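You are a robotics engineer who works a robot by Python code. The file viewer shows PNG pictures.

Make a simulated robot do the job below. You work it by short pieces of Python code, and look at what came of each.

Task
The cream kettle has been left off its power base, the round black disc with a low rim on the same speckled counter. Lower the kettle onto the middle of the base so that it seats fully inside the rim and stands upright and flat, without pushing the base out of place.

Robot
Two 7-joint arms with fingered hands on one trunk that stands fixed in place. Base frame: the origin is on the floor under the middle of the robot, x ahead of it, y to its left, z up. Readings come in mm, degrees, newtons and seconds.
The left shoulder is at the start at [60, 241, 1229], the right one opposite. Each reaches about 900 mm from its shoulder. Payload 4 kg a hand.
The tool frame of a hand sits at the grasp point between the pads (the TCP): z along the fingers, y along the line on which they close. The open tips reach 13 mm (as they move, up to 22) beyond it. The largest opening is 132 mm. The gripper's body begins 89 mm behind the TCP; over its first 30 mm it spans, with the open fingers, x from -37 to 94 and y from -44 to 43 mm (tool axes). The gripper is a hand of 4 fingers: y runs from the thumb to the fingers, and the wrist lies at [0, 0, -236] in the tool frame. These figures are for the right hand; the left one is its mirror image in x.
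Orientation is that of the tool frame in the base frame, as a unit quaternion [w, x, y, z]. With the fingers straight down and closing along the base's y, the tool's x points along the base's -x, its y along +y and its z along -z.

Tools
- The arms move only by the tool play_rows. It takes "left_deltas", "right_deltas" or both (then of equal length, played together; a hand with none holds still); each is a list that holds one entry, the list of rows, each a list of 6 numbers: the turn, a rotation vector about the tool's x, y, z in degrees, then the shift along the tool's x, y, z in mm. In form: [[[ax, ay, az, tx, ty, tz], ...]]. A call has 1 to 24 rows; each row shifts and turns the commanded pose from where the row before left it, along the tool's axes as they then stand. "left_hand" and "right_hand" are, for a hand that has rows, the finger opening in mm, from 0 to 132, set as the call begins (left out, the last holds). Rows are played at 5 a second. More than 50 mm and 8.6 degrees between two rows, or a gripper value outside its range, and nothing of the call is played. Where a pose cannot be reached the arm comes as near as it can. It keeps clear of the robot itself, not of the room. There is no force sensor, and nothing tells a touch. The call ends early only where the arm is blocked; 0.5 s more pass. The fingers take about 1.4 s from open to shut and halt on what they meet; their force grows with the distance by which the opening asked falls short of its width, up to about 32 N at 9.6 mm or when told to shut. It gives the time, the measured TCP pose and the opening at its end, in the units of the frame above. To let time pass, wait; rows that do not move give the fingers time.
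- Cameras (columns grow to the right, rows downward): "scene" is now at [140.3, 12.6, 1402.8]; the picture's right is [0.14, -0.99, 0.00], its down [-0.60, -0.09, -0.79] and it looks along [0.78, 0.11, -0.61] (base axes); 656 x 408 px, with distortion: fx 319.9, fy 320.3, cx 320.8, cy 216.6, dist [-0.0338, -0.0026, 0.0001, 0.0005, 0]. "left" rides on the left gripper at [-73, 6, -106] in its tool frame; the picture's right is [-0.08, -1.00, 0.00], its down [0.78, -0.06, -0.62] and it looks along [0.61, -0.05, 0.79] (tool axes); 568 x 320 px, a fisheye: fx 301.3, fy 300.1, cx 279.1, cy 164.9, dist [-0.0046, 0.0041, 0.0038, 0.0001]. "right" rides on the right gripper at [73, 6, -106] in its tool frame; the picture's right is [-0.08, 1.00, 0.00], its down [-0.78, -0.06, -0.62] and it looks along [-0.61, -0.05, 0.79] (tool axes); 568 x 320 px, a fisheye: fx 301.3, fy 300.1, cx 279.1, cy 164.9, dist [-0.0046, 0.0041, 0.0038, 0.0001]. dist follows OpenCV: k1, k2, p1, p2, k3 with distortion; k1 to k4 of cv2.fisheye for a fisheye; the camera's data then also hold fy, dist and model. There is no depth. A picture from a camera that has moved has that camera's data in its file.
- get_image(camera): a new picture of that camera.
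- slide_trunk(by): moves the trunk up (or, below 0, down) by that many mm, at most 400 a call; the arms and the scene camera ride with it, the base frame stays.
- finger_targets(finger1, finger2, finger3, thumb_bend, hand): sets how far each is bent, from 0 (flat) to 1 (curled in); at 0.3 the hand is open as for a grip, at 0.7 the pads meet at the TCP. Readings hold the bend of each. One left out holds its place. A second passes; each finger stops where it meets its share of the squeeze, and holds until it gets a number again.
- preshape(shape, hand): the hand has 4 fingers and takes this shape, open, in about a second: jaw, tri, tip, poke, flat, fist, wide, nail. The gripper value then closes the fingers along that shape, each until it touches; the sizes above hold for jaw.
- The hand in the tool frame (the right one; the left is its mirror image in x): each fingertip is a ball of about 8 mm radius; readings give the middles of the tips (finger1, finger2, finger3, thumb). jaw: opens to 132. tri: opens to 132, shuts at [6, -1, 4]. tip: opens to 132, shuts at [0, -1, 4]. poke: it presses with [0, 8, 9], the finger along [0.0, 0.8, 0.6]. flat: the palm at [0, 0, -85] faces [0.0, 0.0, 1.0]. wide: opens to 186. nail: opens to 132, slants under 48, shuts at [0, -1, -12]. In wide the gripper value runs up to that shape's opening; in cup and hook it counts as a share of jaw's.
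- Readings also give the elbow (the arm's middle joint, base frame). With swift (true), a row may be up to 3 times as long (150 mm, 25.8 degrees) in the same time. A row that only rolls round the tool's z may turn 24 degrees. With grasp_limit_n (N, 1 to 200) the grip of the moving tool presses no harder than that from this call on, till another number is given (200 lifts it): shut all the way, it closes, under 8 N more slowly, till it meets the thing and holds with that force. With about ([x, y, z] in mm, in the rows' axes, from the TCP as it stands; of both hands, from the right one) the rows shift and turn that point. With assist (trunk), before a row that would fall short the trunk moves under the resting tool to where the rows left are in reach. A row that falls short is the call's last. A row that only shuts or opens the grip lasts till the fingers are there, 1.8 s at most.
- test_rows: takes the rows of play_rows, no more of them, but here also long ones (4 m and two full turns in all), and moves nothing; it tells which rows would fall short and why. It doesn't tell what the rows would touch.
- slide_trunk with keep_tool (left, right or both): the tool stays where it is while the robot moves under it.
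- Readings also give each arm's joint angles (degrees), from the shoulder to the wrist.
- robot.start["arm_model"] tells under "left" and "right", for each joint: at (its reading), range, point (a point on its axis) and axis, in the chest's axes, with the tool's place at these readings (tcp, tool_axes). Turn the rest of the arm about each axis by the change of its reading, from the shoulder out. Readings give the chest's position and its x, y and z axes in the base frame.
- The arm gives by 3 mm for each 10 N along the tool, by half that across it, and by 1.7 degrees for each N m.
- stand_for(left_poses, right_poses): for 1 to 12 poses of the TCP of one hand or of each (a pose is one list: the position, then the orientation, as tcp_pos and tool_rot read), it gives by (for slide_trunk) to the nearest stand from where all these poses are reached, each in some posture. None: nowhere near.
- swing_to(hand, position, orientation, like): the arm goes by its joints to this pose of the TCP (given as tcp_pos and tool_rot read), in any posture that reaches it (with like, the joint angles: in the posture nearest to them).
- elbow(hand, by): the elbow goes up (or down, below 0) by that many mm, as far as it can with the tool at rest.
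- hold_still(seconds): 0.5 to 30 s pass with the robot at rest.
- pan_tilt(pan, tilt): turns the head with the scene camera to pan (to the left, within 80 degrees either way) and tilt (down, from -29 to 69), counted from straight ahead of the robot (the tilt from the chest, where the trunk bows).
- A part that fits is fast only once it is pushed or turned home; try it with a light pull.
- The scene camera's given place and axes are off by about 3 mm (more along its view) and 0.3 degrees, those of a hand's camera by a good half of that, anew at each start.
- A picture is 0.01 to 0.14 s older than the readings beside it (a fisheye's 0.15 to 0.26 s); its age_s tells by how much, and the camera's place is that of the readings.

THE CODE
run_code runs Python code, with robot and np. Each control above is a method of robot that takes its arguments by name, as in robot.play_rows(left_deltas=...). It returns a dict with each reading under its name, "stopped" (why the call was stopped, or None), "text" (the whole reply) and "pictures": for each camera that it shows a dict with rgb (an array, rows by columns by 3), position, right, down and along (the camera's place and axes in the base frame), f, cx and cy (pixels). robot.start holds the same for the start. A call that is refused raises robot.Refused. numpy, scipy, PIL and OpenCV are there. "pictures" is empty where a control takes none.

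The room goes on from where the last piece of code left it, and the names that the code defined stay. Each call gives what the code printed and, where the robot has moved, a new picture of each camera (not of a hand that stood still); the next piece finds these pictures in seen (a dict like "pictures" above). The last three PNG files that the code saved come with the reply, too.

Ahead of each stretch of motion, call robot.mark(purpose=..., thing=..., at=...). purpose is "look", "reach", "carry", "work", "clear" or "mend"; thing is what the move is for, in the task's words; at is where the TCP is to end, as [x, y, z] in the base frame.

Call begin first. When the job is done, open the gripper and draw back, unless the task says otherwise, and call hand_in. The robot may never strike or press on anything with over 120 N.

Request:
begin()

```text
The code runs in /workdir/runs/start0.
time_s: 0.0
left_tcp_pos: [429.2, 322.2, 1221.5]
left_tool_rot: [0.0, 0.0, 1.0, 0.0]
left_grip_width: 131.9
left_shape: jaw
left_bend: [0.3, 0.3, 0.3, 0.3]
left_fingertips: [[-22.8, 74.0, 5.3], [0.0, 73.8, 5.0], [22.8, 73.1, 4.7], [-0.2, -75.6, 4.5]]
left_joint angles: [169.3, -13.3, -25.9, 107.2, 18.9, -67.6, 59.1]
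left_elbow: [165.4, 175.2, 1551.9]
right_tcp_pos: [460.6, -23.7, 1212.8]
right_tool_rot: [0.0, -0.001, 1.0, 0.001]
right_grip_width: 132.0
right_shape: jaw
right_bend: [0.3, 0.3, 0.3, 0.3]
right_fingertips: [[22.4, 73.9, 4.7], [-0.5, 73.7, 5.3], [-23.3, 73.2, 5.1], [0.5, -74.6, 3.7]]
right_joint angles: [155.6, 2.5, 42.2, 91.3, -20.5, -70.9, -44.7]
right_elbow: [232.9, -236.9, 1524.9]
trunk travel left (down, up): [-241.0, 110.0]
chest position: [39.4, 0.3, 1229.6]
chest axes: [[0.9992, 0.0004, -0.0397], [-0.0004, 1.0, 0.0], [0.0397, 0.0, 0.9992]]
head pan, tilt: [8.3, 37.5]
at 0 s; pictures: scene, right, left
```

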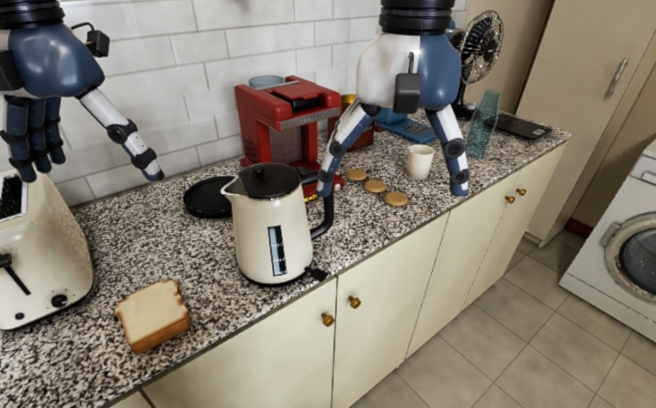

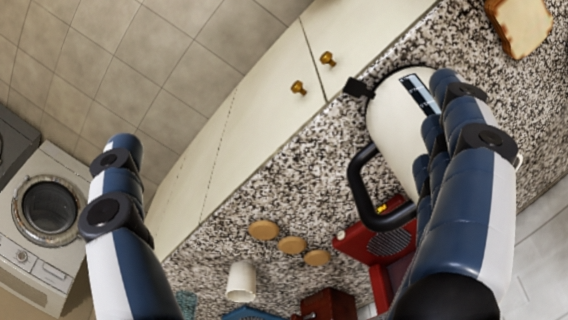

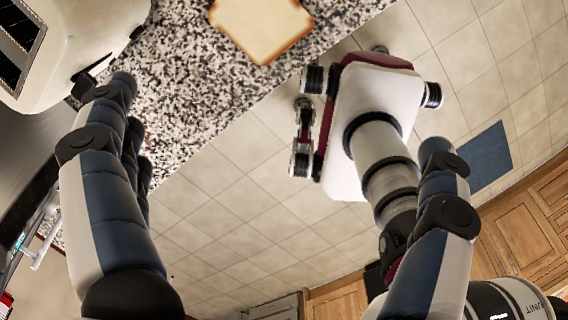

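```python
import cv2, json
from PIL import Image
S=robot.start
print(S.keys())
for k,p in S['pictures'].items():
    print(k,{a:(b if a!='rgb' else b.shape) for a,b in p.items()})
print(S['arm_model'])
def crop(p,box,sc,name):
    im=Image.fromarray(p['rgb']).crop(box)
    im=im.resize((im.width*sc,im.height*sc),Image.LANCZOS)
    im.save(name)
crop(S['pictures']['scene'],(160,130,380,310),5,'a.png')
crop(S['pictures']['right'],(300,20,568,280),4,'b.png')
crop(S['pictures']['scene'],(0,0,656,408),2,'c.png')
```

```text
dict_keys(['stopped', 'text', 'time_s', 'left_tcp_pos', 'left_tool_rot', 'left_grip_width', 'left_shape', 'left_bend', 'left_fingertips', 'left_joint angles', 'left_elbow', 'right_tcp_pos', 'right_tool_rot', 'right_grip_width', 'right_shape', 'right_bend', 'right_fingertips', 'right_joint angles', 'right_elbow', 'trunk travel left (down, up)', 'chest position', 'chest axes', 'head pan, tilt', 'pictures', 'arm_model'])
scene {'position': array([ 140.3,   12.6, 1402.8]), 'right': array([ 0.1448, -0.9895,  0.    ]), 'down': array([-0.6028, -0.0882, -0.793 ]), 'along': array([ 0.7847,  0.1148, -0.6092]), 'f': 319.9, 'cx': 320.8, 'cy': 216.6, 'fy': 320.3, 'dist': array([-0.0338, -0.0026,  0.0001,  0.0005,  0.    ]), 'model': 'radial', 'age_s': 0.069, 'rgb': (408, 656, 3)}
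right {'position': array([ 385.9,  -18.2, 1320.2]), 'right': array([ 7.790e-02,  9.969e-01, -1.000e-04]), 'down': array([ 0.7841, -0.0612,  0.6176]), 'along': array([ 0.6157, -0.0482, -0.7865]), 'f': 301.3, 'cx': 279.1, 'cy': 164.9, 'fy': 300.1, 'dist': array([-0.0046,  0.0041,  0.0038,  0.0001]), 'model': 'fisheye', 'age_s': 0.246, 'rgb': (320, 568, 3)}
left {'position': array([ 500.4,  327.9, 1326.8]), 'right': array([ 7.780e-02, -9.969e-01, -6.000e-04]), 'down': array([-0.784 , -0.0616,  0.6177]), 'along': array([-0.6159, -0.0476, -0.7864]), 'f': 301.3, 'cx': 279.1, 'cy': 164.9, 'fy': 300.1, 'dist': array([-0.0046,  0.0041,  0.0038,  0.0001]), 'model': 'fisheye', 'age_s': 0.174, 'rgb': (320, 568, 3)}
{'left': {'at': [169.28, -13.3, -25.93, 107.23, 18.93, -67.64, 59.15], 'range': [[-66.0, 170.0], [-23.0, 147.0], [-147.0, 147.0], [2.0, 144.0], [-164.0, 164.0], [-115.0, 115.0], [-172.0, 172.0]], 'point': [[20.0, 170.2, 0.0], [20.0, 241.2, 0.0], [38.7, 217.5, 98.4], [109.6, 175.1, 326.1], [204.9, 220.4, 317.9], [379.1, 322.6, 242.8], [381.2, 322.6, 187.9]], 'axis': [[0.0, -1.0, 0.0], [-0.9825, 0.0, 0.1861], [-0.1811, 0.2301, -0.9562], [-0.3911, 0.8752, 0.2847], [-0.8083, -0.4745, 0.3486], [0.5127, -0.8583, 0.0204], [-0.0398, 0.0, 0.9992]], 'slides': [False, False, False, False, False, False, False], 'tcp': [388.5, 322.6, 6.7], 'tool_axes': [[-0.9992, -0.0004, -0.0398], [-0.0004, 1.0, 0.0], [0.0398, 0.0, -0.9992]]}, 'right': {'at': [155.59, 2.49, 42.19, 91.26, -20.46, -70.95, -44.72], 'range': [[-66.0, 170.0], [-23.0, 147.0], [-147.0, 147.0], [2.0, 144.0], [-164.0, 164.0], [-115.0, 115.0], [-172.0, 172.0]], 'point': [[20.0, -170.2, 0.0], [20.0, -241.2, 0.0], [62.5, -245.7, 93.7], [182.6, -235.7, 303.7], [264.3, -168.4, 300.8], [410.2, -23.7, 236.3], [412.4, -23.7, 181.3]],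 'axis': [[0.0, -1.0, 0.0], [0.9106, 0.0, -0.4133], [0.4129, -0.0434, 0.9097], [-0.5983, 0.7402, 0.3068], [0.6775, 0.6718, -0.2996], [0.7101, -0.7035, 0.0283], [0.0398, 0.0001, -0.9992]], 'slides': [False, False, False, False, False, False, False], 'tcp': [419.7, -23.7, 0.1], 'tool_axes': [[-0.9992, -0.0002, -0.0398], [-0.0002, 1.0, 0.0001], [0.0398, 0.0001, -0.9992]]}}
at 0 s; pictures: a.png, b.png, c.png
```

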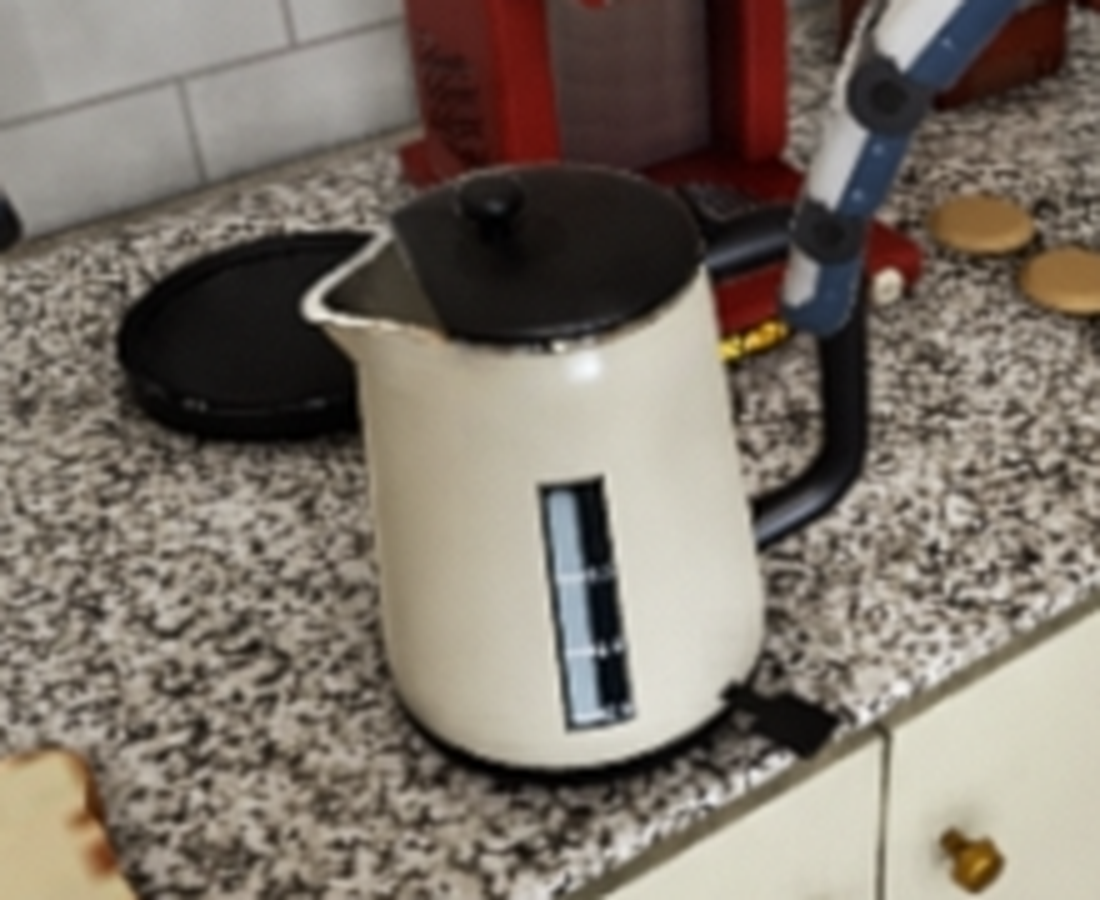

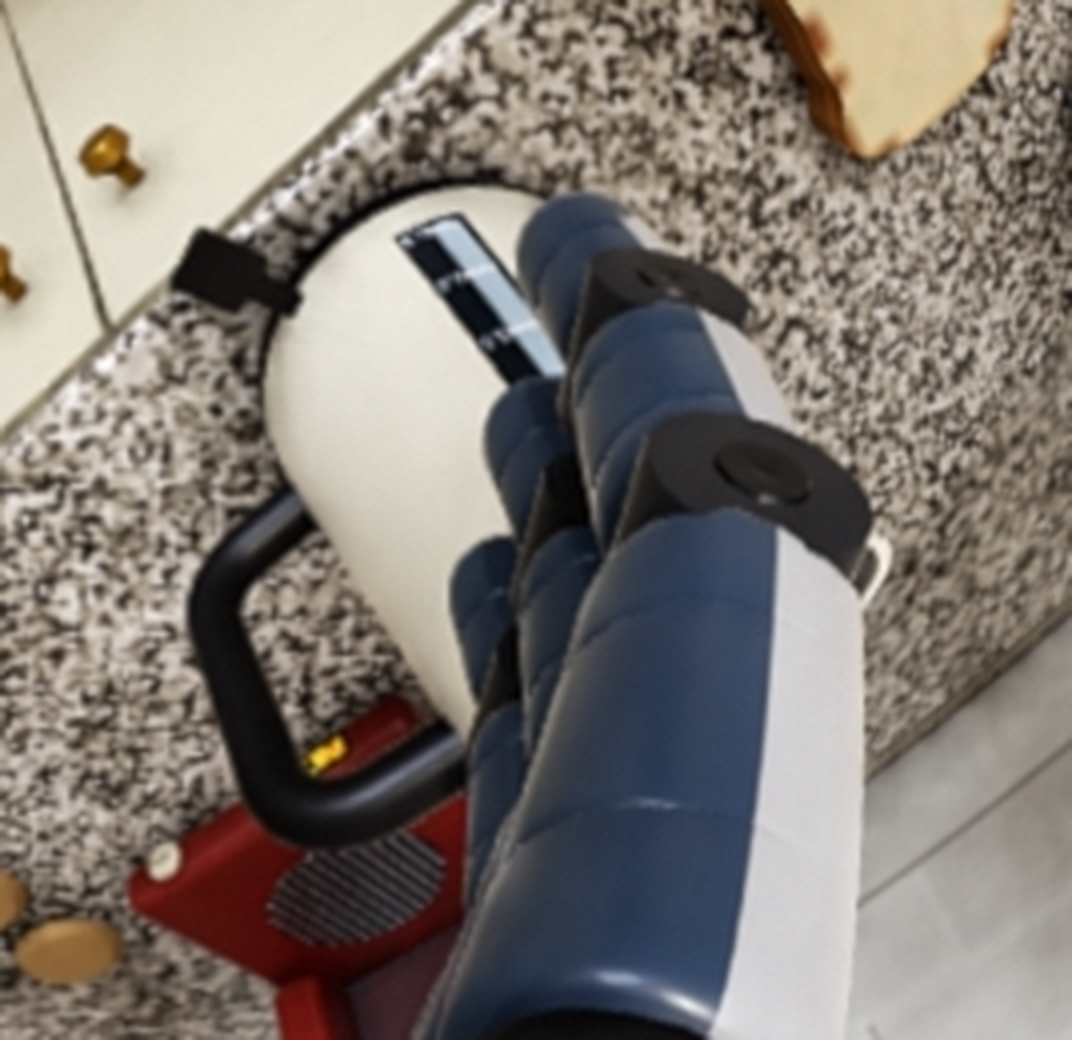

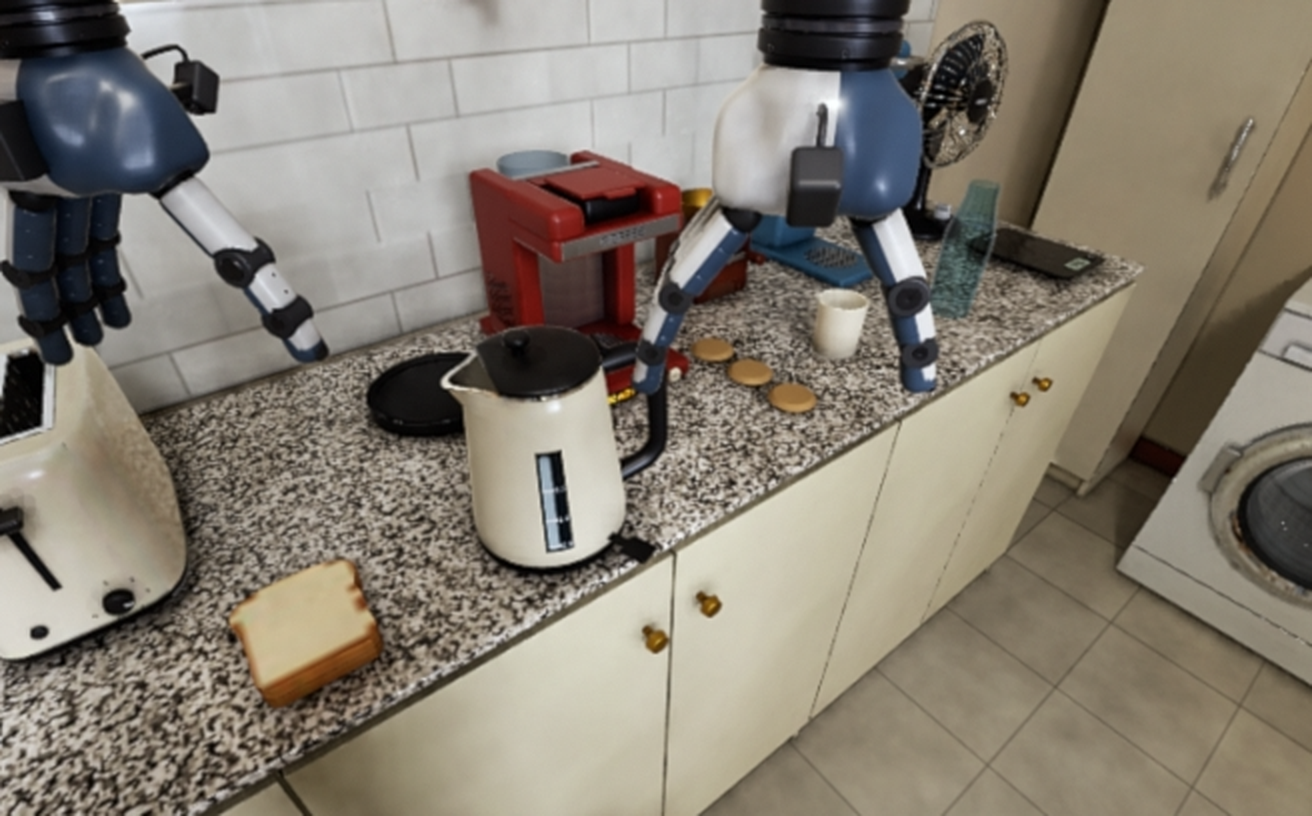

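```python
from scipy.spatial.transform import Rotation as Rot
from scipy.optimize import least_squares
np.set_printoptions(precision=1,suppress=True,linewidth=150)
def Kmat(p): return np.array([[p['f'],0,p['cx']],[0,p['fy'],p['cy']],[0,0,1.]])
def Rc(p):
    M=np.array([p['right'],p['down'],p['along']]).T
    u,s,vt=np.linalg.svd(M); return u@vt
def ray(p,uv):
    a=np.array(uv,float).reshape(-1,1,2)
    if p['model']=='fisheye': n=cv2.fisheye.undistortPoints(a,Kmat(p),np.array(p['dist'],float))
    else: n=cv2.undistortPoints(a,Kmat(p),np.array(p['dist'],float))
    n=n.reshape(-1,2); d=np.c_[n,np.ones(len(n))]@Rc(p).T
    d/=np.linalg.norm(d,axis=1)[:,None]
    return d[0] if np.ndim(uv)==1 else d
def proj(p,X):
    X=np.array(X,float); one=X.ndim==1
    c=(X.reshape(-1,3)-p['position'])@Rc(p)
    if p['model']=='fisheye':
        r=np.hypot(c[:,0],c[:,1]); th=np.arctan2(r,c[:,2]); k=p['dist']
        td=th*(1+k[0]*th**2+k[1]*th**4+k[2]*th**6+k[3]*th**8)
        uv=np.c_[p['f']*td*c[:,0]/r+p['cx'],p['fy']*td*c[:,1]/r+p['cy']]
    else:
        uv=cv2.projectPoints(c.reshape(-1,1,3),np.zeros(3),np.zeros(3),Kmat(p),np.array(p['dist'],float))[0].reshape(-1,2)
    return uv[0] if one else uv
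def onz(p,uv,z):
    d=ray(p,uv); t=(z-p['position'][2])/d[...,2]
    return p['position']+d*np.expand_dims(t,-1)
def tri(*obs):
    A=np.zeros((3,3));b=np.zeros(3)
    for p,uv in obs:
        d=ray(p,uv);M=np.eye(3)-np.outer(d,d);A+=M;b+=M@p['position']
    X=np.linalg.solve(A,b)
    return X,[float(np.round(np.linalg.norm(proj(p,X)-uv),1)) for p,uv in obs]
sc0,r0,l0=[S['pictures'][k] for k in('scene','right','left')]
A=lambda x,y:(160+x/5-.5,130+y/5-.5)
B=lambda x,y:(300+x/4-.5,20+y/4-.5)
C=lambda x,y:(x/2-.5,y/2-.5)
F={'knobL':(C(655,640),B(105,150)),'knobR':(C(708,604),(297,87.5)),
'cookie1':(C(792,396),(262.5,229)),'cookie2':(C(750,371),(291.5,244.5)),'cookie3':(C(712,349),(316.5,257.5)),
'win_br':(A(635,718),B(393,238)),'win_bl':(A(567,730),B(463,213)),
'lever1':(A(838,720),B(172,283)),'lever2':(A(808,758),B(203,228)),
'edge_gap':(A(884,735),B(108,330)),
'white_btn':(A(886,286),B(163,862)),'yellow':(A(750,343),B(325,755)),
'spout':(A(303,305),B(890,555)),
'hand_lo':(A(845,478),B(215,590)),
'cup':(C(841,299),(240,295)),
}
for k,(a,b) in F.items(): print(k,*tri((sc0,a),(r0,b)))
crop(l0,(150,0,400,120),4,'a.png')
crop(sc0,(100,260,220,370),8,'b.png')
crop(r0,(460,0,568,80),8,'c.png')
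```

```text
knobL [557.6  56.5 792.9] [1.6, 1.9]
knobR [617.    1.5 790.5] [1.6, 2.0]
cookie1 [828.2 -80.8 950.8] [1.5, 2.0]
cookie2 [911.6 -29.  930.4] [1.3, 1.7]
cookie3 [1011.9   28.3  902.3] [1.2, 1.5]
win_br [540.4 135.  948.9] [1.1, 1.5]
win_bl [529.8 159.2 950.3] [0.7, 1.0]
lever1 [560.6  59.3 938. ] [1.4, 1.9]
lever2 [539.4  68.7 939. ] [1.0, 1.4]
edge_gap [606.2  44.5 881.7] [1.3, 1.7]
white_btn [911.5  77.5 914.3] [1.0, 1.3]
yellow [782.6 135.1 958.9] [0.2, 0.3]
spout [ 566.   247.  1107.3] [0.9, 1.2]
hand_lo [678.5  74.2 963.4] [0.1, 0.2]
cup [ 871.4 -123.5 1068.4] [1.6, 1.9]
at 0 s; pictures: a.png, b.png, c.png
```

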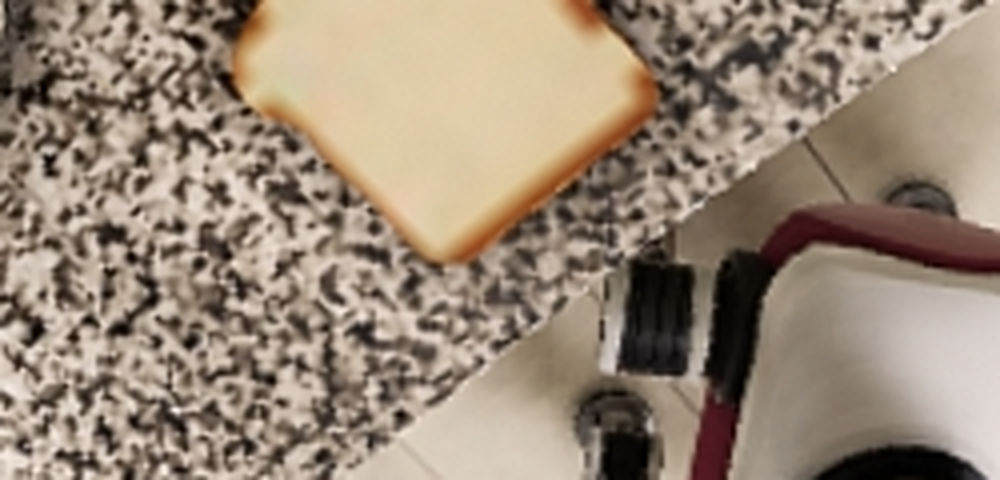

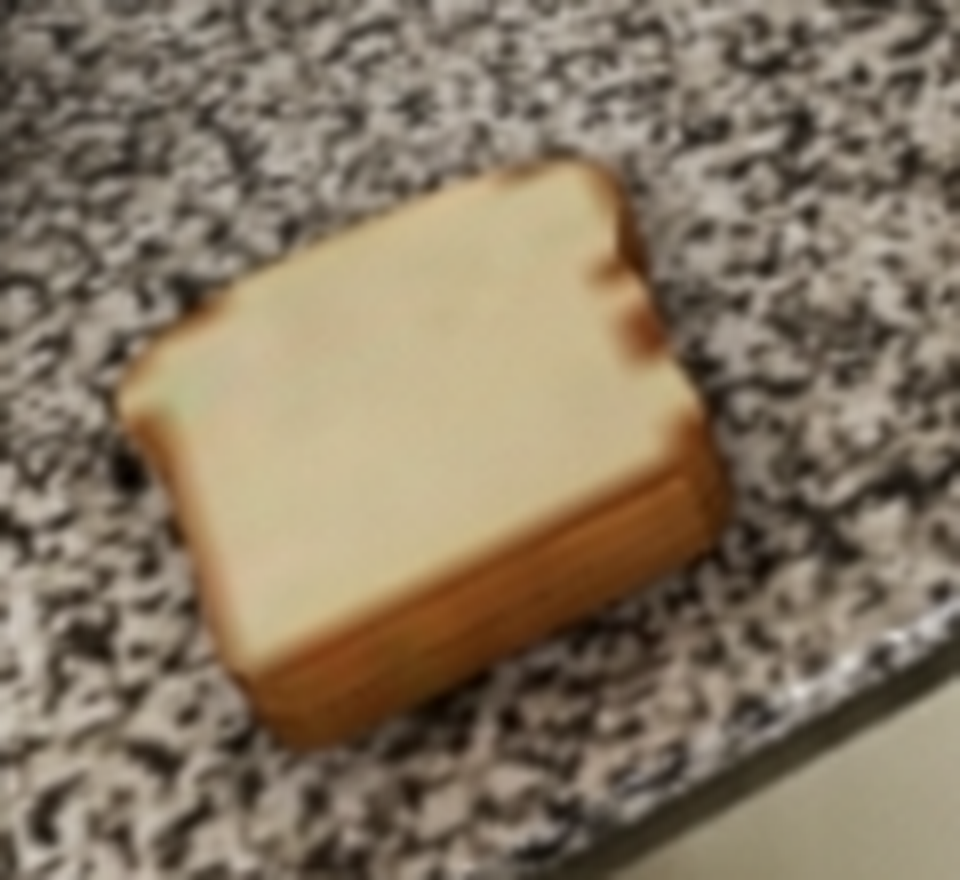

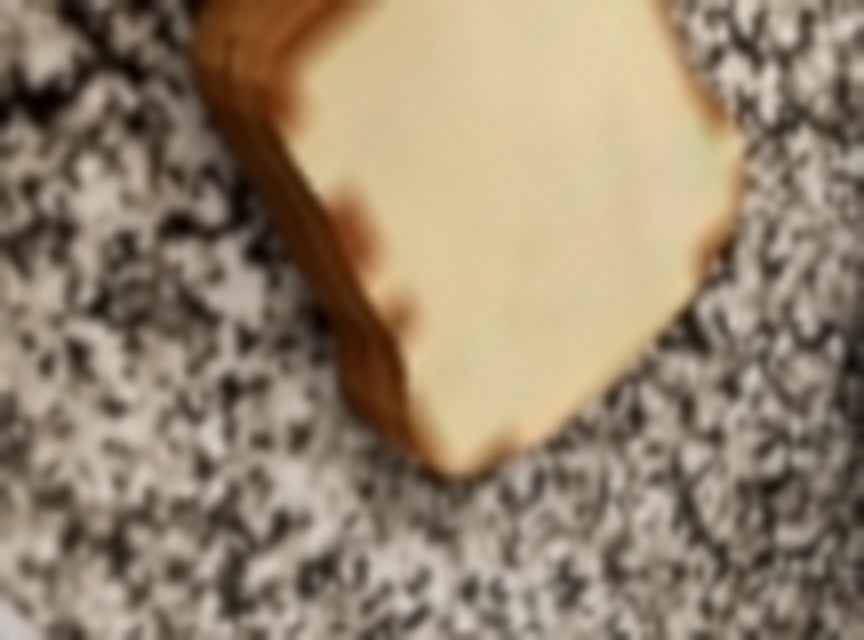

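```python
def ortho(p,z,x0,x1,y0,y1,res=1.):
    xs=np.arange(x1,x0,-res); ys=np.arange(y1,y0,-res)
    Xg,Yg=np.meshgrid(xs,ys,indexing='ij')
    P=np.c_[Xg.ravel(),Yg.ravel(),np.full(Xg.size,z)]
    uv=proj(p,P).astype(np.float32).reshape(Xg.shape+(2,))
    return cv2.remap(p['rgb'],uv[...,0],uv[...,1],cv2.INTER_CUBIC)
def g(im): 
    a=cv2.cvtColor(im,cv2.COLOR_RGB2GRAY).astype(np.float32); return cv2.GaussianBlur(a,(0,0),1.5)-cv2.GaussianBlur(a,(0,0),8)
def match(pa,pb,z,cx,cy,h=25,s=25):
    a=g(ortho(pa,z,cx-h,cx+h,cy-h,cy+h)); b=g(ortho(pb,z,cx-h-s,cx+h+s,cy-h-s,cy+h+s))
    m=cv2.matchTemplate(b,a,cv2.TM_CCOEFF_NORMED); i,j=np.unravel_index(m.argmax(),m.shape)
    return m.max(),(cx-(i-s),cy-(j-s))
ims=[ortho(p,910,300,1000,-150,550) for p in (sc0,r0,l0)]
Image.fromarray(np.hstack(ims)).save('a.png')
for pb,pts in ((r0,[(500,220),(550,280),(600,300),(560,330),(700,20),(750,0),(780,-20),(800,50),(660,40)]),(l0,[(400,400),(380,360),(360,330),(430,420),(460,400),(400,270)])):
  for cx,cy in pts:
    sc_,q=match(sc0,pb,910,cx,cy)
    print((cx,cy),round(sc_,2),q,*tri((sc0,proj(sc0,[cx,cy,910])),(pb,proj(pb,[*q,910]))))
```

```text
(500, 220) 0.95 (np.int64(497), np.int64(217)) [496.9 217.2 912.8] [0.8, 1.1]
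(550, 280) 0.69 (np.int64(547), np.int64(277)) [547.  277.2 912.2] [0.7, 0.9]
(600, 300) 0.35 (np.int64(603), np.int64(318)) [588.5 295.2 929. ] [2.9, 3.6]
(560, 330) 0.87 (np.int64(557), np.int64(327)) [557.  327.1 912. ] [0.7, 0.8]
(700, 20) 0.94 (np.int64(697), np.int64(15)) [695.7  17.4 912.8] [1.2, 1.6]
(750, 0) 0.95 (np.int64(747), np.int64(-5)) [744.9  -2.5 913.4] [1.1, 1.5]
(780, -20) 0.93 (np.int64(777), np.int64(-25)) [773.4 -22.3 914.4] [1.1, 1.4]
(800, 50) 0.87 (np.int64(798), np.int64(45)) [802.8  47.9 906.6] [1.0, 1.3]
(660, 40) 0.94 (np.int64(657), np.int64(36)) [655.6  37.7 913.2] [1.0, 1.3]
(400, 400) 0.73 (np.int64(396), np.int64(390)) [396.5 390.7 918.9] [1.7, 1.8]
(380, 360) 0.34 (np.int64(355), np.int64(335)) [365.1 335.7 942.3] [1.2, 1.2]
(360, 330) 0.74 (np.int64(357), np.int64(320)) [357.9 322.2 918.2] [2.0, 2.0]
(430, 420) 0.61 (np.int64(410), np.int64(395)) [414.2 392.8 939.3] [2.1, 2.4]
(460, 400) 0.25 (np.int64(466), np.int64(394)) [463.1 397.5 908.6] [2.5, 3.1]
(400, 270) 0.64 (np.int64(397), np.int64(261)) [397.4 264.  917.9] [1.6, 1.7]
at 0 s; pictures: none, as the robot has not moved
```

View /workdir/runs/start0/a.png

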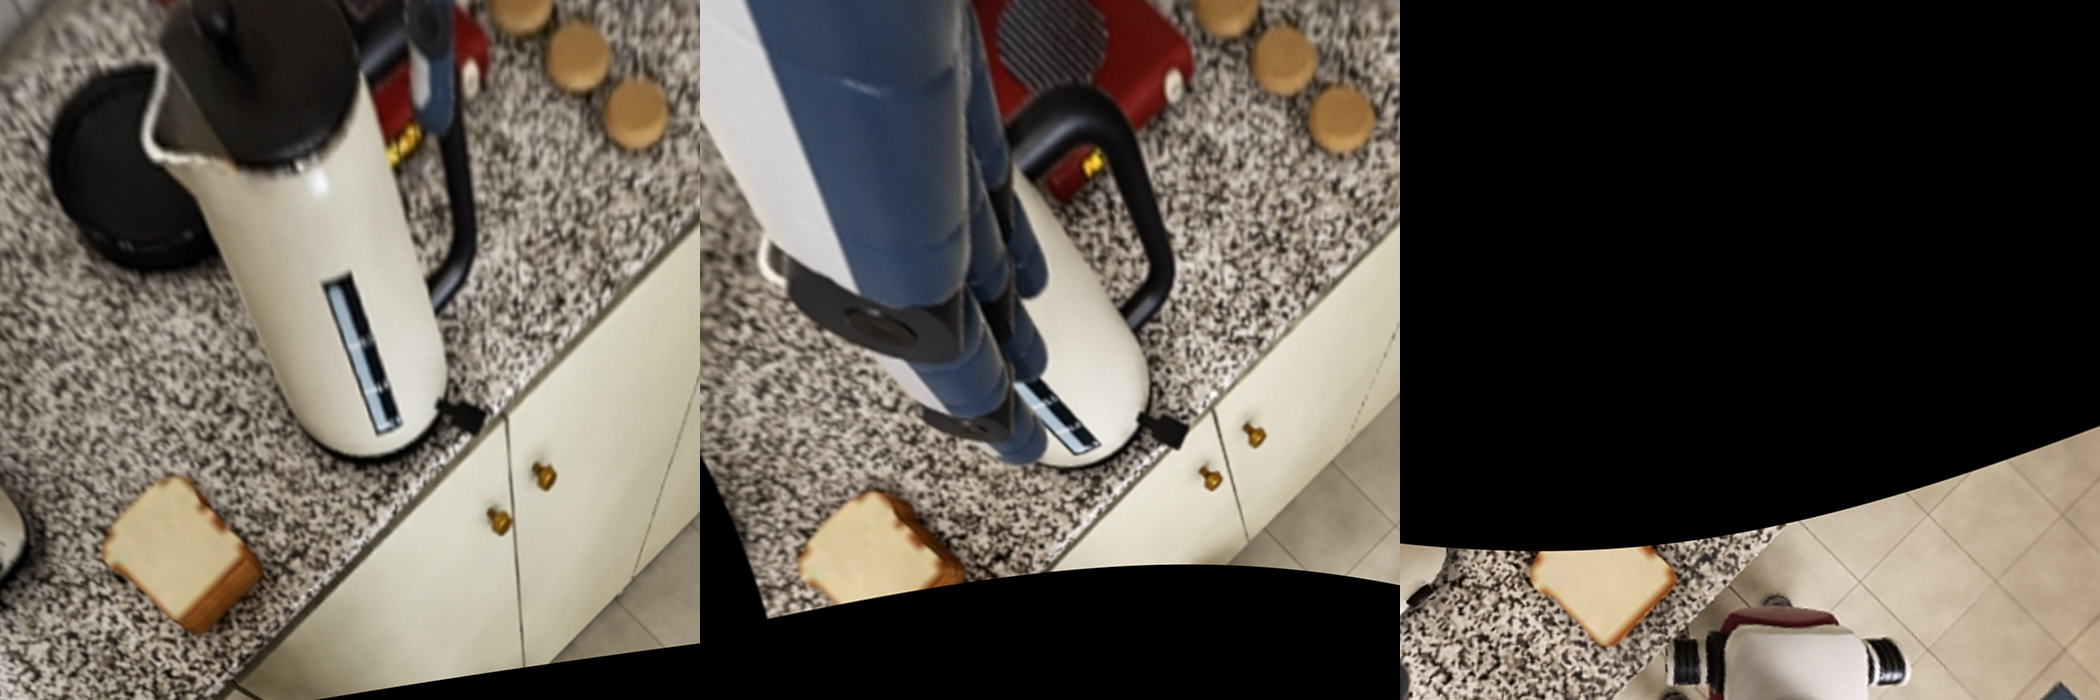

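```python
def subpix(m,i,j):
    def q(a,b,c): 
        d=a-2*b+c; return 0 if d==0 else .5*(a-c)/d
    return i+q(m[i-1,j],m[i,j],m[i+1,j]), j+q(m[i,j-1],m[i,j],m[i,j+1])
def matches(pa,pb,z,box,h=20,s=14,step=25,thr=.8):
    x0,x1,y0,y1=box
    oa,ob=ortho(pa,z,*box),ortho(pb,z,*box); a,b=g(oa),g(ob); out=[]
    for i in range(h+s,a.shape[0]-h-s,step):
        for j in range(h+s,a.shape[1]-h-s,step):
            x,y=x1-i,y1-j
            if x+y<660+h*1.6: continue
            pa_=oa[i-h:i+h+1,j-h:j+h+1].astype(float); pb_=ob[i-h:i+h+1,j-h:j+h+1].astype(float)
            if (pa_.sum(2)==0).any() or (pb_.sum(2)==0).mean()>.01: continue
            t=a[i-h:i+h+1,j-h:j+h+1]
            # speckle everywhere in the patch
            if min(t[u:u+13,v:v+13].std() for u in (0,14,28) for v in (0,14,28))<5: continue
            if np.abs(pa_[...,0]-pa_[...,2]).max()>70: continue
            m=cv2.matchTemplate(b[i-h-s:i+h+s+1,j-h-s:j+h+s+1],t,cv2.TM_CCOEFF_NORMED)
            u,v=np.unravel_index(m.argmax(),m.shape)
            if m.max()<thr or min(u,v)==0 or max(u,v)==2*s: continue
            u,v=subpix(m,u,v)
            out.append((proj(pa,[x,y,z]),proj(pb,[x-(u-s),y-(v-s),z])))
    return out
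def corr(p,d):
    q=dict(p); R=Rc(p); q['position']=p['position']+R@d[:3]; R2=R@Rot.from_rotvec(np.radians(d[3:6])).as_matrix()
    q['right'],q['down'],q['along']=R2.T; return q
PAIRS=[]
for nb,pb in(('right',r0),('left',l0)):
    m=matches(sc0,pb,912,(280,1050,-200,600),thr=.75); print(nb,len(m))
    PAIRS.append(('scene',sc0,nb,pb,np.array([a for a,b in m]),np.array([b for a,b in m])))
IDX={'scene':0,'right':6,'left':12}
def bundle():
    def res(v):
        r=[v[0:2]/2.5,v[2:3]/4,v[3:6]/.3,v[6:9]/1.6,v[9:12]/.17,v[12:15]/1.6,v[15:18]/.17]
        for na,pa,nb,pb,ua,ub in PAIRS:
            a=corr(pa,v[IDX[na]:IDX[na]+6]);b=corr(pb,v[IDX[nb]:IDX[nb]+6])
            r.append(((onz(a,ua,v[18])-onz(b,ub,v[18]))[:,:2]/1.0).ravel())
        return np.concatenate(r)
    o=least_squares(res,np.r_[np.zeros(18),912.],loss='soft_l1')
    cov=np.linalg.inv(o.jac.T@o.jac)
    print(np.round(o.x,2).tolist(),'sd z',np.sqrt(cov[18,18]),'rms',np.sqrt(np.mean(o.fun[18:]**2)))
    return o.x
V=bundle()
def cam(n,p): return corr(p,V[IDX[n]:IDX[n]+6])
crop(sc0,(175,155,265,235),12,'d.png')
crop(sc0,(215,155,345,295),8,'e.png')
crop(sc0,(300,60,490,210),6,'f.png')
```

```text
right 155
left 26
[2.21, 2.5, 0.07, 0.04, 0.28, 0.08, 0.89, 0.36, 0.96, 0.14, -0.18, -0.1, -0.06, 1.34, -0.5, -0.08, -0.03, -0.03, 916.0] sd z 3.4766822802753055 rms 0.1823053863207076
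at 0 s; pictures: d.png, e.png, f.png
```

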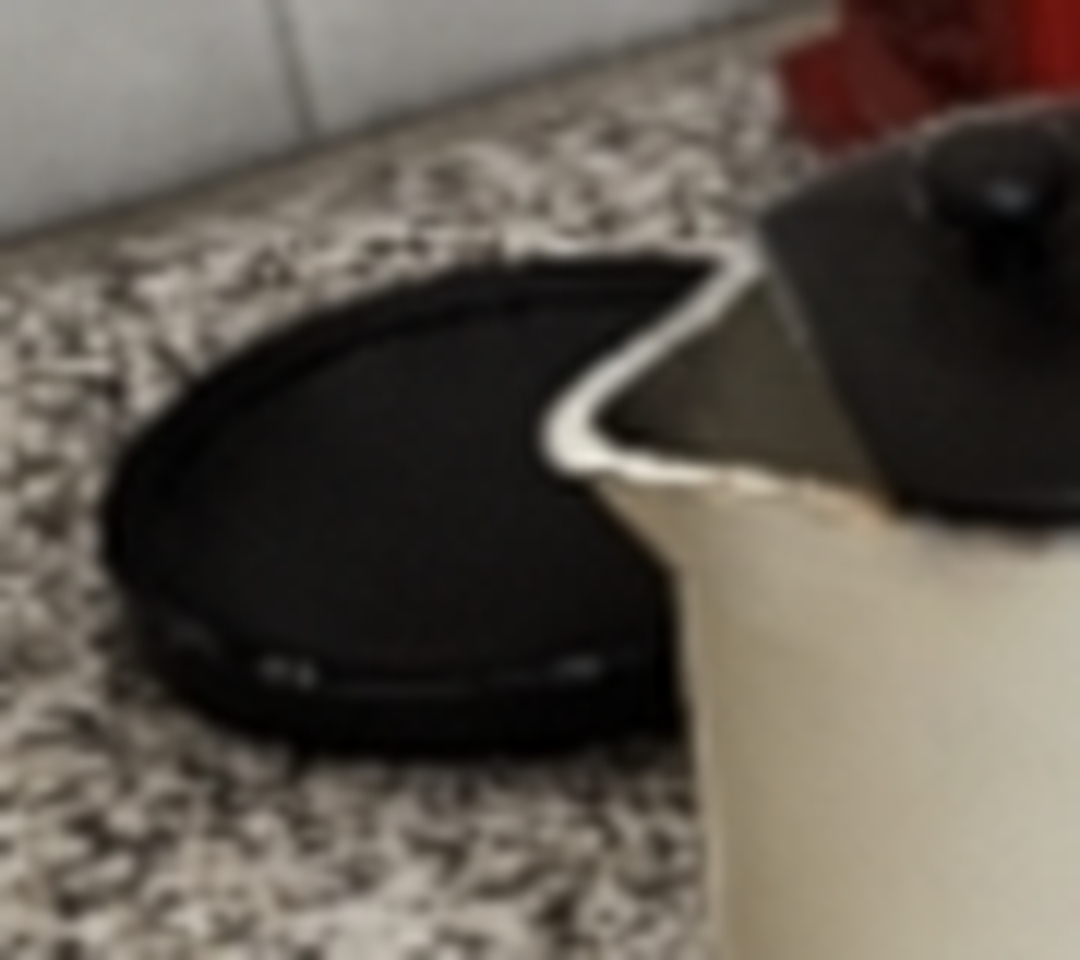

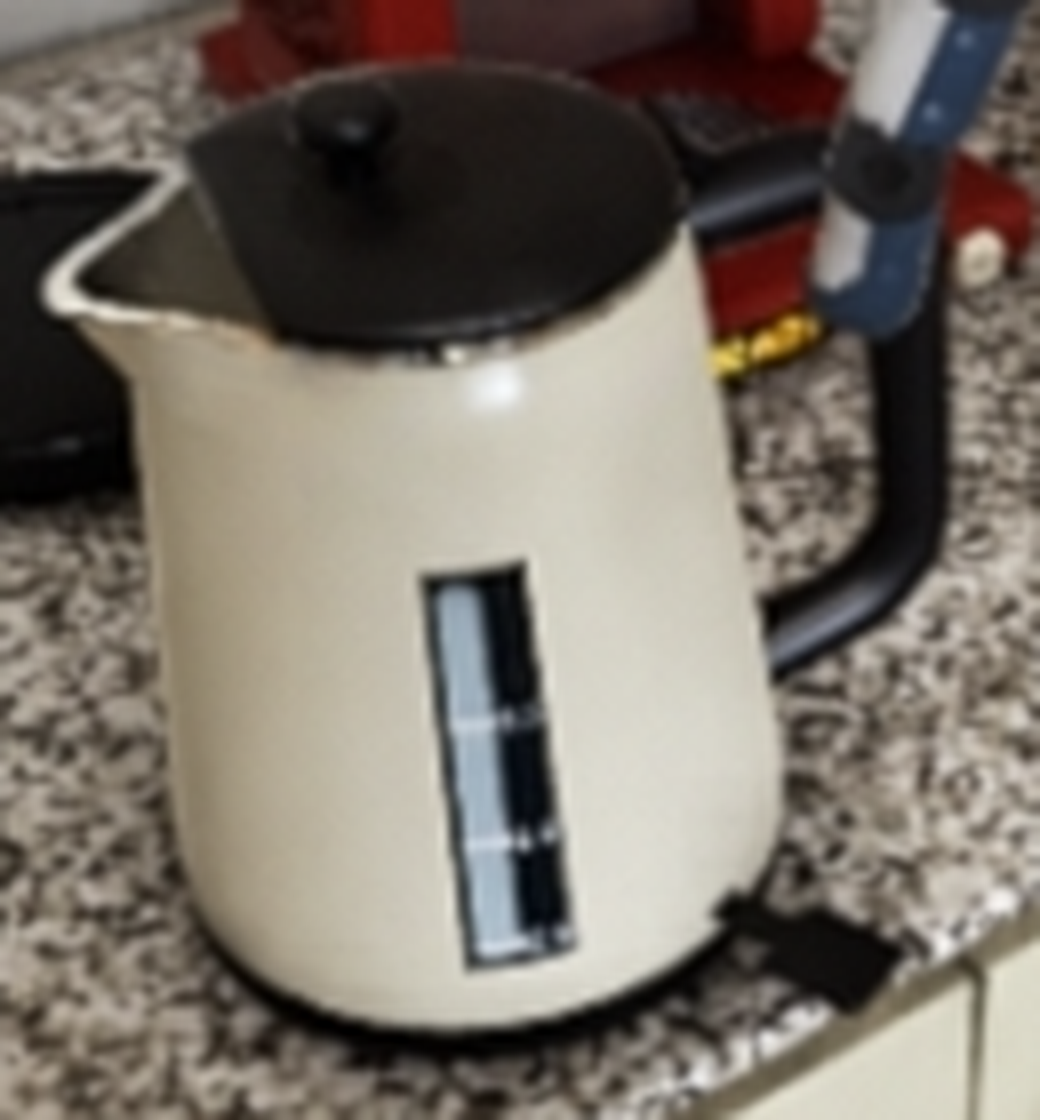

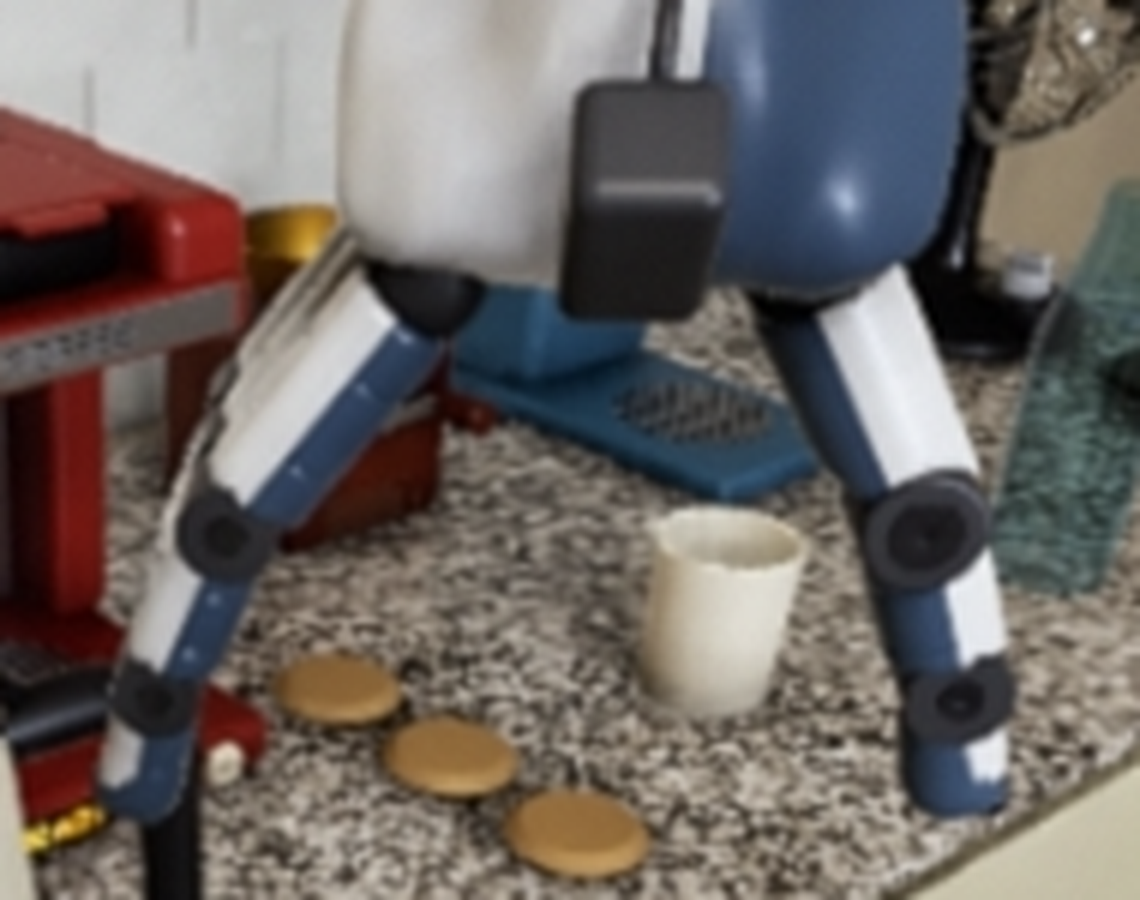

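```python
ZC=V[18]
sc,rr,ll=cam('scene',sc0),cam('right',r0),cam('left',l0)
E=lambda x,y:(215+x/8-.5,155+y/8-.5)
D=lambda x,y:(175+x/12-.5,155+y/12-.5)
Ff=lambda x,y:(300+x/6-.5,60+y/6-.5)
for k,(a,b) in F.items(): print(k,*tri((sc,a),(rr,b)))
def circfit(P):
    o=least_squares(lambda v:np.hypot(P[:,0]-v[0],P[:,1]-v[1])-v[2],[*P[:,:2].mean(0),60]); return o.x,np.abs(o.fun).max()
foot_s=[E(*q) for q in[(200,945),(250,998),(330,1036),(430,1052),(520,1043),(620,1013),(700,965)]]
foot_r=[B(*q) for q in[(262,360),(275,305),(320,243),(370,203),(420,182),(470,176),(520,186)]]
print('foot',circfit(onz(sc,foot_s,ZC)),circfit(onz(rr,foot_r,ZC)))
lid=[E(*q) for q in[(188,152),(260,102),(350,70),(450,62),(560,76),(640,112),(684,180),(660,245),(600,292),(520,322),(420,338),(300,330)]]
for z in (1100,1110,1120,1130): print('lid',z,circfit(onz(sc,lid,z)))
sil_s=[E(*q) for q in[(135,400),(145,520),(158,640),(170,760),(178,840),(697,250),(715,360),(742,520),(762,620),(778,730)]]
sil_r=[B(*q) for q in[(275,440),(312,520),(360,590),(410,670),(440,715)]]
def cone_res(p,uv,cx,cy,r0_,k):
    out=[]
    for d in ray(p,uv):
        t=np.linspace(100,1100,4001); X=p['position']+t[:,None]*d
        e=np.hypot(X[:,0]-cx,X[:,1]-cy)-(r0_+k*(X[:,2]-ZC)); i=e.argmin(); out.append((e[i],X[i,2]))
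    return np.array(out)
o=least_squares(lambda v:np.r_[cone_res(sc,sil_s,*v)[:,0],cone_res(rr,sil_r,*v)[:,0]],[610,170,75,-.08]); print('cone',o.x,o.x[3],o.fun, cone_res(sc,sil_s,*o.x)[:,1])
base_top=[D(*q) for q in[(103,520),(130,440),(200,378),(300,315),(400,277),(520,257),(620,252),(700,256)]]
base_bot=[D(*q) for q in[(150,660),(220,722),(320,752),(440,762),(560,755),(670,735)]]
def rb(v):
    a=onz(sc,base_top,ZC+v[3]);b=onz(sc,base_bot,ZC)
    fr=onz(sc,[D(290,672),D(430,688),D(580,665)],ZC+v[3])
    return np.r_[np.hypot(a[:,0]-v[0],a[:,1]-v[1])-v[2],np.hypot(b[:,0]-v[0],b[:,1]-v[1])-v[2],np.hypot(fr[:,0]-v[0],fr[:,1]-v[1])-v[2]+3]
ob=least_squares(rb,[800,380,85,20]);print('base',ob.x,ob.fun)
def Rq(q): return Rot.from_quat([q[1],q[2],q[3],q[0]]).as_matrix()
def pose(r,h): return np.array(r[h+'_tcp_pos'],float),Rq(r[h+'_tool_rot'])
P,R=pose(S,'right')
def onplane(p,uv,P0,n):
    d=ray(p,uv); return p['position']+d*((P0-p['position'])@n)/(d@n)
for nm,uv,x in[('f base',(425,290),30),('f pip',(225,537),33),('f dip',(152,702),32),('f tip',(148,780),23),('f in1',(440,365),23),('f in2',(300,525),23),('t pip',(928,532),11),('t dip',(960,700),10),('t tip',(953,770),0),('t in1',(770,345),0),('t in2',(850,500),0)]:
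    print(nm,(onplane(sc,Ff(*uv),P+R[:,0]*x,R[:,0])-P)@R)
```

```text
knobL [555.9  53.  794.1] [0.6, 0.8]
knobR [615.6  -1.9 790.6] [0.6, 0.8]
cookie1 [832.4 -85.  945.9] [0.4, 0.5]
cookie2 [898.7 -32.2 937.3] [0.3, 0.4]
cookie3 [974.9  22.7 923.3] [0.4, 0.5]
win_br [538.  130.9 951. ] [0.0, 0.0]
win_bl [527.5 154.8 952.7] [0.3, 0.4]
lever1 [559.   56.1 938.7] [0.2, 0.3]
lever2 [537.9  65.6 939.7] [0.2, 0.3]
edge_gap [604.1  41.1 882.7] [0.2, 0.3]
white_btn [885.9  70.4 930.4] [0.2, 0.3]
yellow [766.7 127.2 969.7] [1.0, 1.3]
spout [ 561.7  240.  1109.6] [0.2, 0.2]
hand_lo [671.8  69.7 968.3] [0.9, 1.3]
cup [ 939.3 -140.9 1033.7] [0.4, 0.5]
foot (array([611.7, 176.7,  80.8]), np.float64(0.4955844847548718)) (array([605.2, 174.4,  78.1]), np.float64(0.5584873864090127))
lid 1100 (array([627.9, 178.2,  61. ]), np.float64(1.826829293613251))
lid 1110 (array([611.6, 172.6,  59. ]), np.float64(1.7660911936842965))
lid 1120 (array([595.4, 167.1,  57. ]), np.float64(1.705353094293109))
lid 1130 (array([579.1, 161.5,  54.9]), np.float64(1.6446149941152584))
cone [600.8 171.5  79.8  -0.1] -0.09326738869187007 [ 0.4  0.5 -0.  -0.4 -0.6 -1.2 -0.9 -0.2  1.1  1.  -2.6  2.3  0.8  0.3 -0.6] [1072.9 1039.7 1004.1  965.9  938.7 1096.3 1066.3 1019.   987.   949.5]
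base [807.4 380.5  89.3  18.6] [ 0.1  1.2 -0.7  0.9  1.7 -0.5 -1.2 -0.7 -1.  -0.3 -1.2 -1.3  0.1  2.5  0.1  1.1 -0.7]
f base [ 30.   30.  -90.8]
f pip [ 33.   58.6 -49.7]
f dip [ 32.   70.4 -17.1]
f tip [23.  72.   4.9]
f in1 [ 23.   26.5 -76.8]
f in2 [ 23.   46.9 -48. ]
t pip [ 11.  -57.4 -48.8]
t dip [ 10.  -70.9 -17.1]
t tip [ -0.  -76.9   3.2]
t in1 [  0.  -27.7 -74.9]
t in2 [ -0.  -46.4 -48.7]
at 0 s; pictures: none, as the robot has not moved
```

```python
KC=np.array([601,171.5,ZC])
for ang in(-55,-60):
    u=np.array([np.cos(np.radians(ang)),np.sin(np.radians(ang)),0]);n=np.array([-u[1],u[0],0])
    print(ang)
    for nm,p,uv in[('top in r',rr,B(465,760)),('top corner r',rr,B(310,812)),('mid r',rr,B(245,700)),('low corner r',rr,B(215,590)),('low in r',rr,B(305,510)),('top in s',sc,E(700,205)),('top s',sc,E(810,172)),('mid s',sc,E(912,420)),('mid s in',sc,E(875,420)),('low corner s',sc,E(897,560)),('low in s',sc,E(775,638)),('spout s',sc,E(45,290)),('flare s',sc,E(130,380))]:
        X=onplane(p,uv,KC,n); print('  ',nm,round((X-KC)@u,1),round(X[2],1))
ca=np.array([1,-1,0])/2**.5; cn=np.array([1,1,0])/2**.5; BC=np.array([807.4,380.5,ZC])
for nm,X in[('cm back-left',onz(sc,D(815,150),ZC)),('cm front-left',onz(rr,B(392,697),ZC)),('cm front-right',onz(rr,B(135,880),ZC+25)),('wall',onz(sc,D(310,140),ZC)),('toaster fr',onz(sc,C(185,565),ZC)),('toaster fr2',onz(sc,C(150,612),ZC)),('edge',onz(sc,C(674,545),ZC)),('edge2',onz(sc,C(280,762),ZC))]:
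    print(nm,X,'along',round((X-BC)@ca),'deep',round((X-BC)@cn))
def Rhand(yaw,pitch=0):
    y,p=np.radians([yaw,pitch]); z=np.array([np.cos(y)*np.cos(p),np.sin(y)*np.cos(p),-np.sin(p)]); yy=np.array([-np.sin(y),np.cos(y),0]); return np.c_[np.cross(yy,z),yy,z]
def quat(R): 
    q=Rot.from_matrix(R).as_quat(); return [q[3],*q[:3]]
def rows_of(P0,R0,poses):
    out=[]
    for P1,R1 in poses:
        out.append([float(v) for v in(*np.degrees(Rot.from_matrix(R0.T@R1).as_rotvec()),*(R0.T@(np.array(P1)-P0)))]); P0,R0=np.array(P1,float),R1
    return out
PL,RL=pose(S,'left')
th=16; Rg=Rhand(th); Pg=np.array([601,171.5,1062])-10*Rg[:,2]
Rd=Rhand(th-28); Pd=np.array([807,380,1062+15])-10*Rd[:,2]
t=robot.test_rows(left_deltas=[rows_of(PL,RL,[(Pg-90*Rg[:,2]+[0,0,20],Rg),(Pg,Rg),(Pg+[0,0,50],Rg),(Pd+[0,0,35],Rd),(Pd,Rd)])])
print(t)
print(robot.stand_for(left_poses=[[*map(float,Pg),*map(float,quat(Rg))],[*map(float,Pd),*map(float,quat(Rd))]])['text'])
```

```text
-55
   top in r 62.3 1098.1
   top corner r 112.5 1087.6
   mid r 123.2 1030.3
   low corner r 122.5 970.4
   low in r 78.4 956.9
   top in s 68.1 1093.9
   top s 96.5 1095.2
   mid s 125.2 1014.2
   mid s in 114.4 1017.7
   low corner s 121.5 969.1
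   low in s 84.9 955.7
   spout s -79.6 1113.8
   flare s -66.3 1087.0
-60
   top in r 62.0 1102.3
   top corner r 110.2 1095.5
   mid r 120.3 1041.0
   low corner r 119.6 983.2
   low in r 77.6 965.6
   top in s 65.9 1097.7
   top s 92.9 1100.5
   mid s 119.9 1022.7
   mid s in 109.8 1025.5
   low corner s 116.4 978.4
   low in s 81.9 962.5
   spout s -79.1 1109.6
   flare s -65.8 1083.2
cm back-left [982.2 376.4 916. ] along 127 deep 121
cm front-left [790.1 181.2 916. ] along 129 deep -153
cm front-right [885.2  53.8 941. ] along 286 deep -176
wall [969.2 510.5 916. ] along 22 deep 206
toaster fr [487.8 520.1 916. ] along -325 deep -127
toaster fr2 [431.  513.6 916. ] along -360 deep -172
edge [586.5  40.4 916. ] along 84 deep -397
edge2 [323.3 312.4 916. ] along -294 deep -390
{'stopped': None, 'text': "left hand would fall short: row 1, 2, 3, 4 (row 1: the arm would meet the robot's body; short by 231.0 mm and 88.0 degrees; another posture of the arm reaches the last pose; with assist the robot looks for a place from which the rows are in reach)\nleft fingertips at the last pose, as now bent (base frame): [[817.0, 454.0, 1100.0], [817.0, 454.0, 1077.0], [817.0, 454.0, 1054.0], [785.0, 307.0, 1077.0]]", 'left hand would fall short': "row 1, 2, 3, 4 (row 1: the arm would meet the robot's body; short by 231.0 mm and 88.0 degrees; another posture of the arm reaches the last pose; with assist the robot looks for a place from which the rows are in reach)", 'left fingertips at the last pose, as now bent (base frame)': [[817.0, 454.0, 1100.0], [817.0, 454.0, 1077.0], [817.0, 454.0, 1054.0], [785.0, 307.0, 1077.0]], 'pictures': {}}
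by: -100.0
at 0 s; pictures: scene
```

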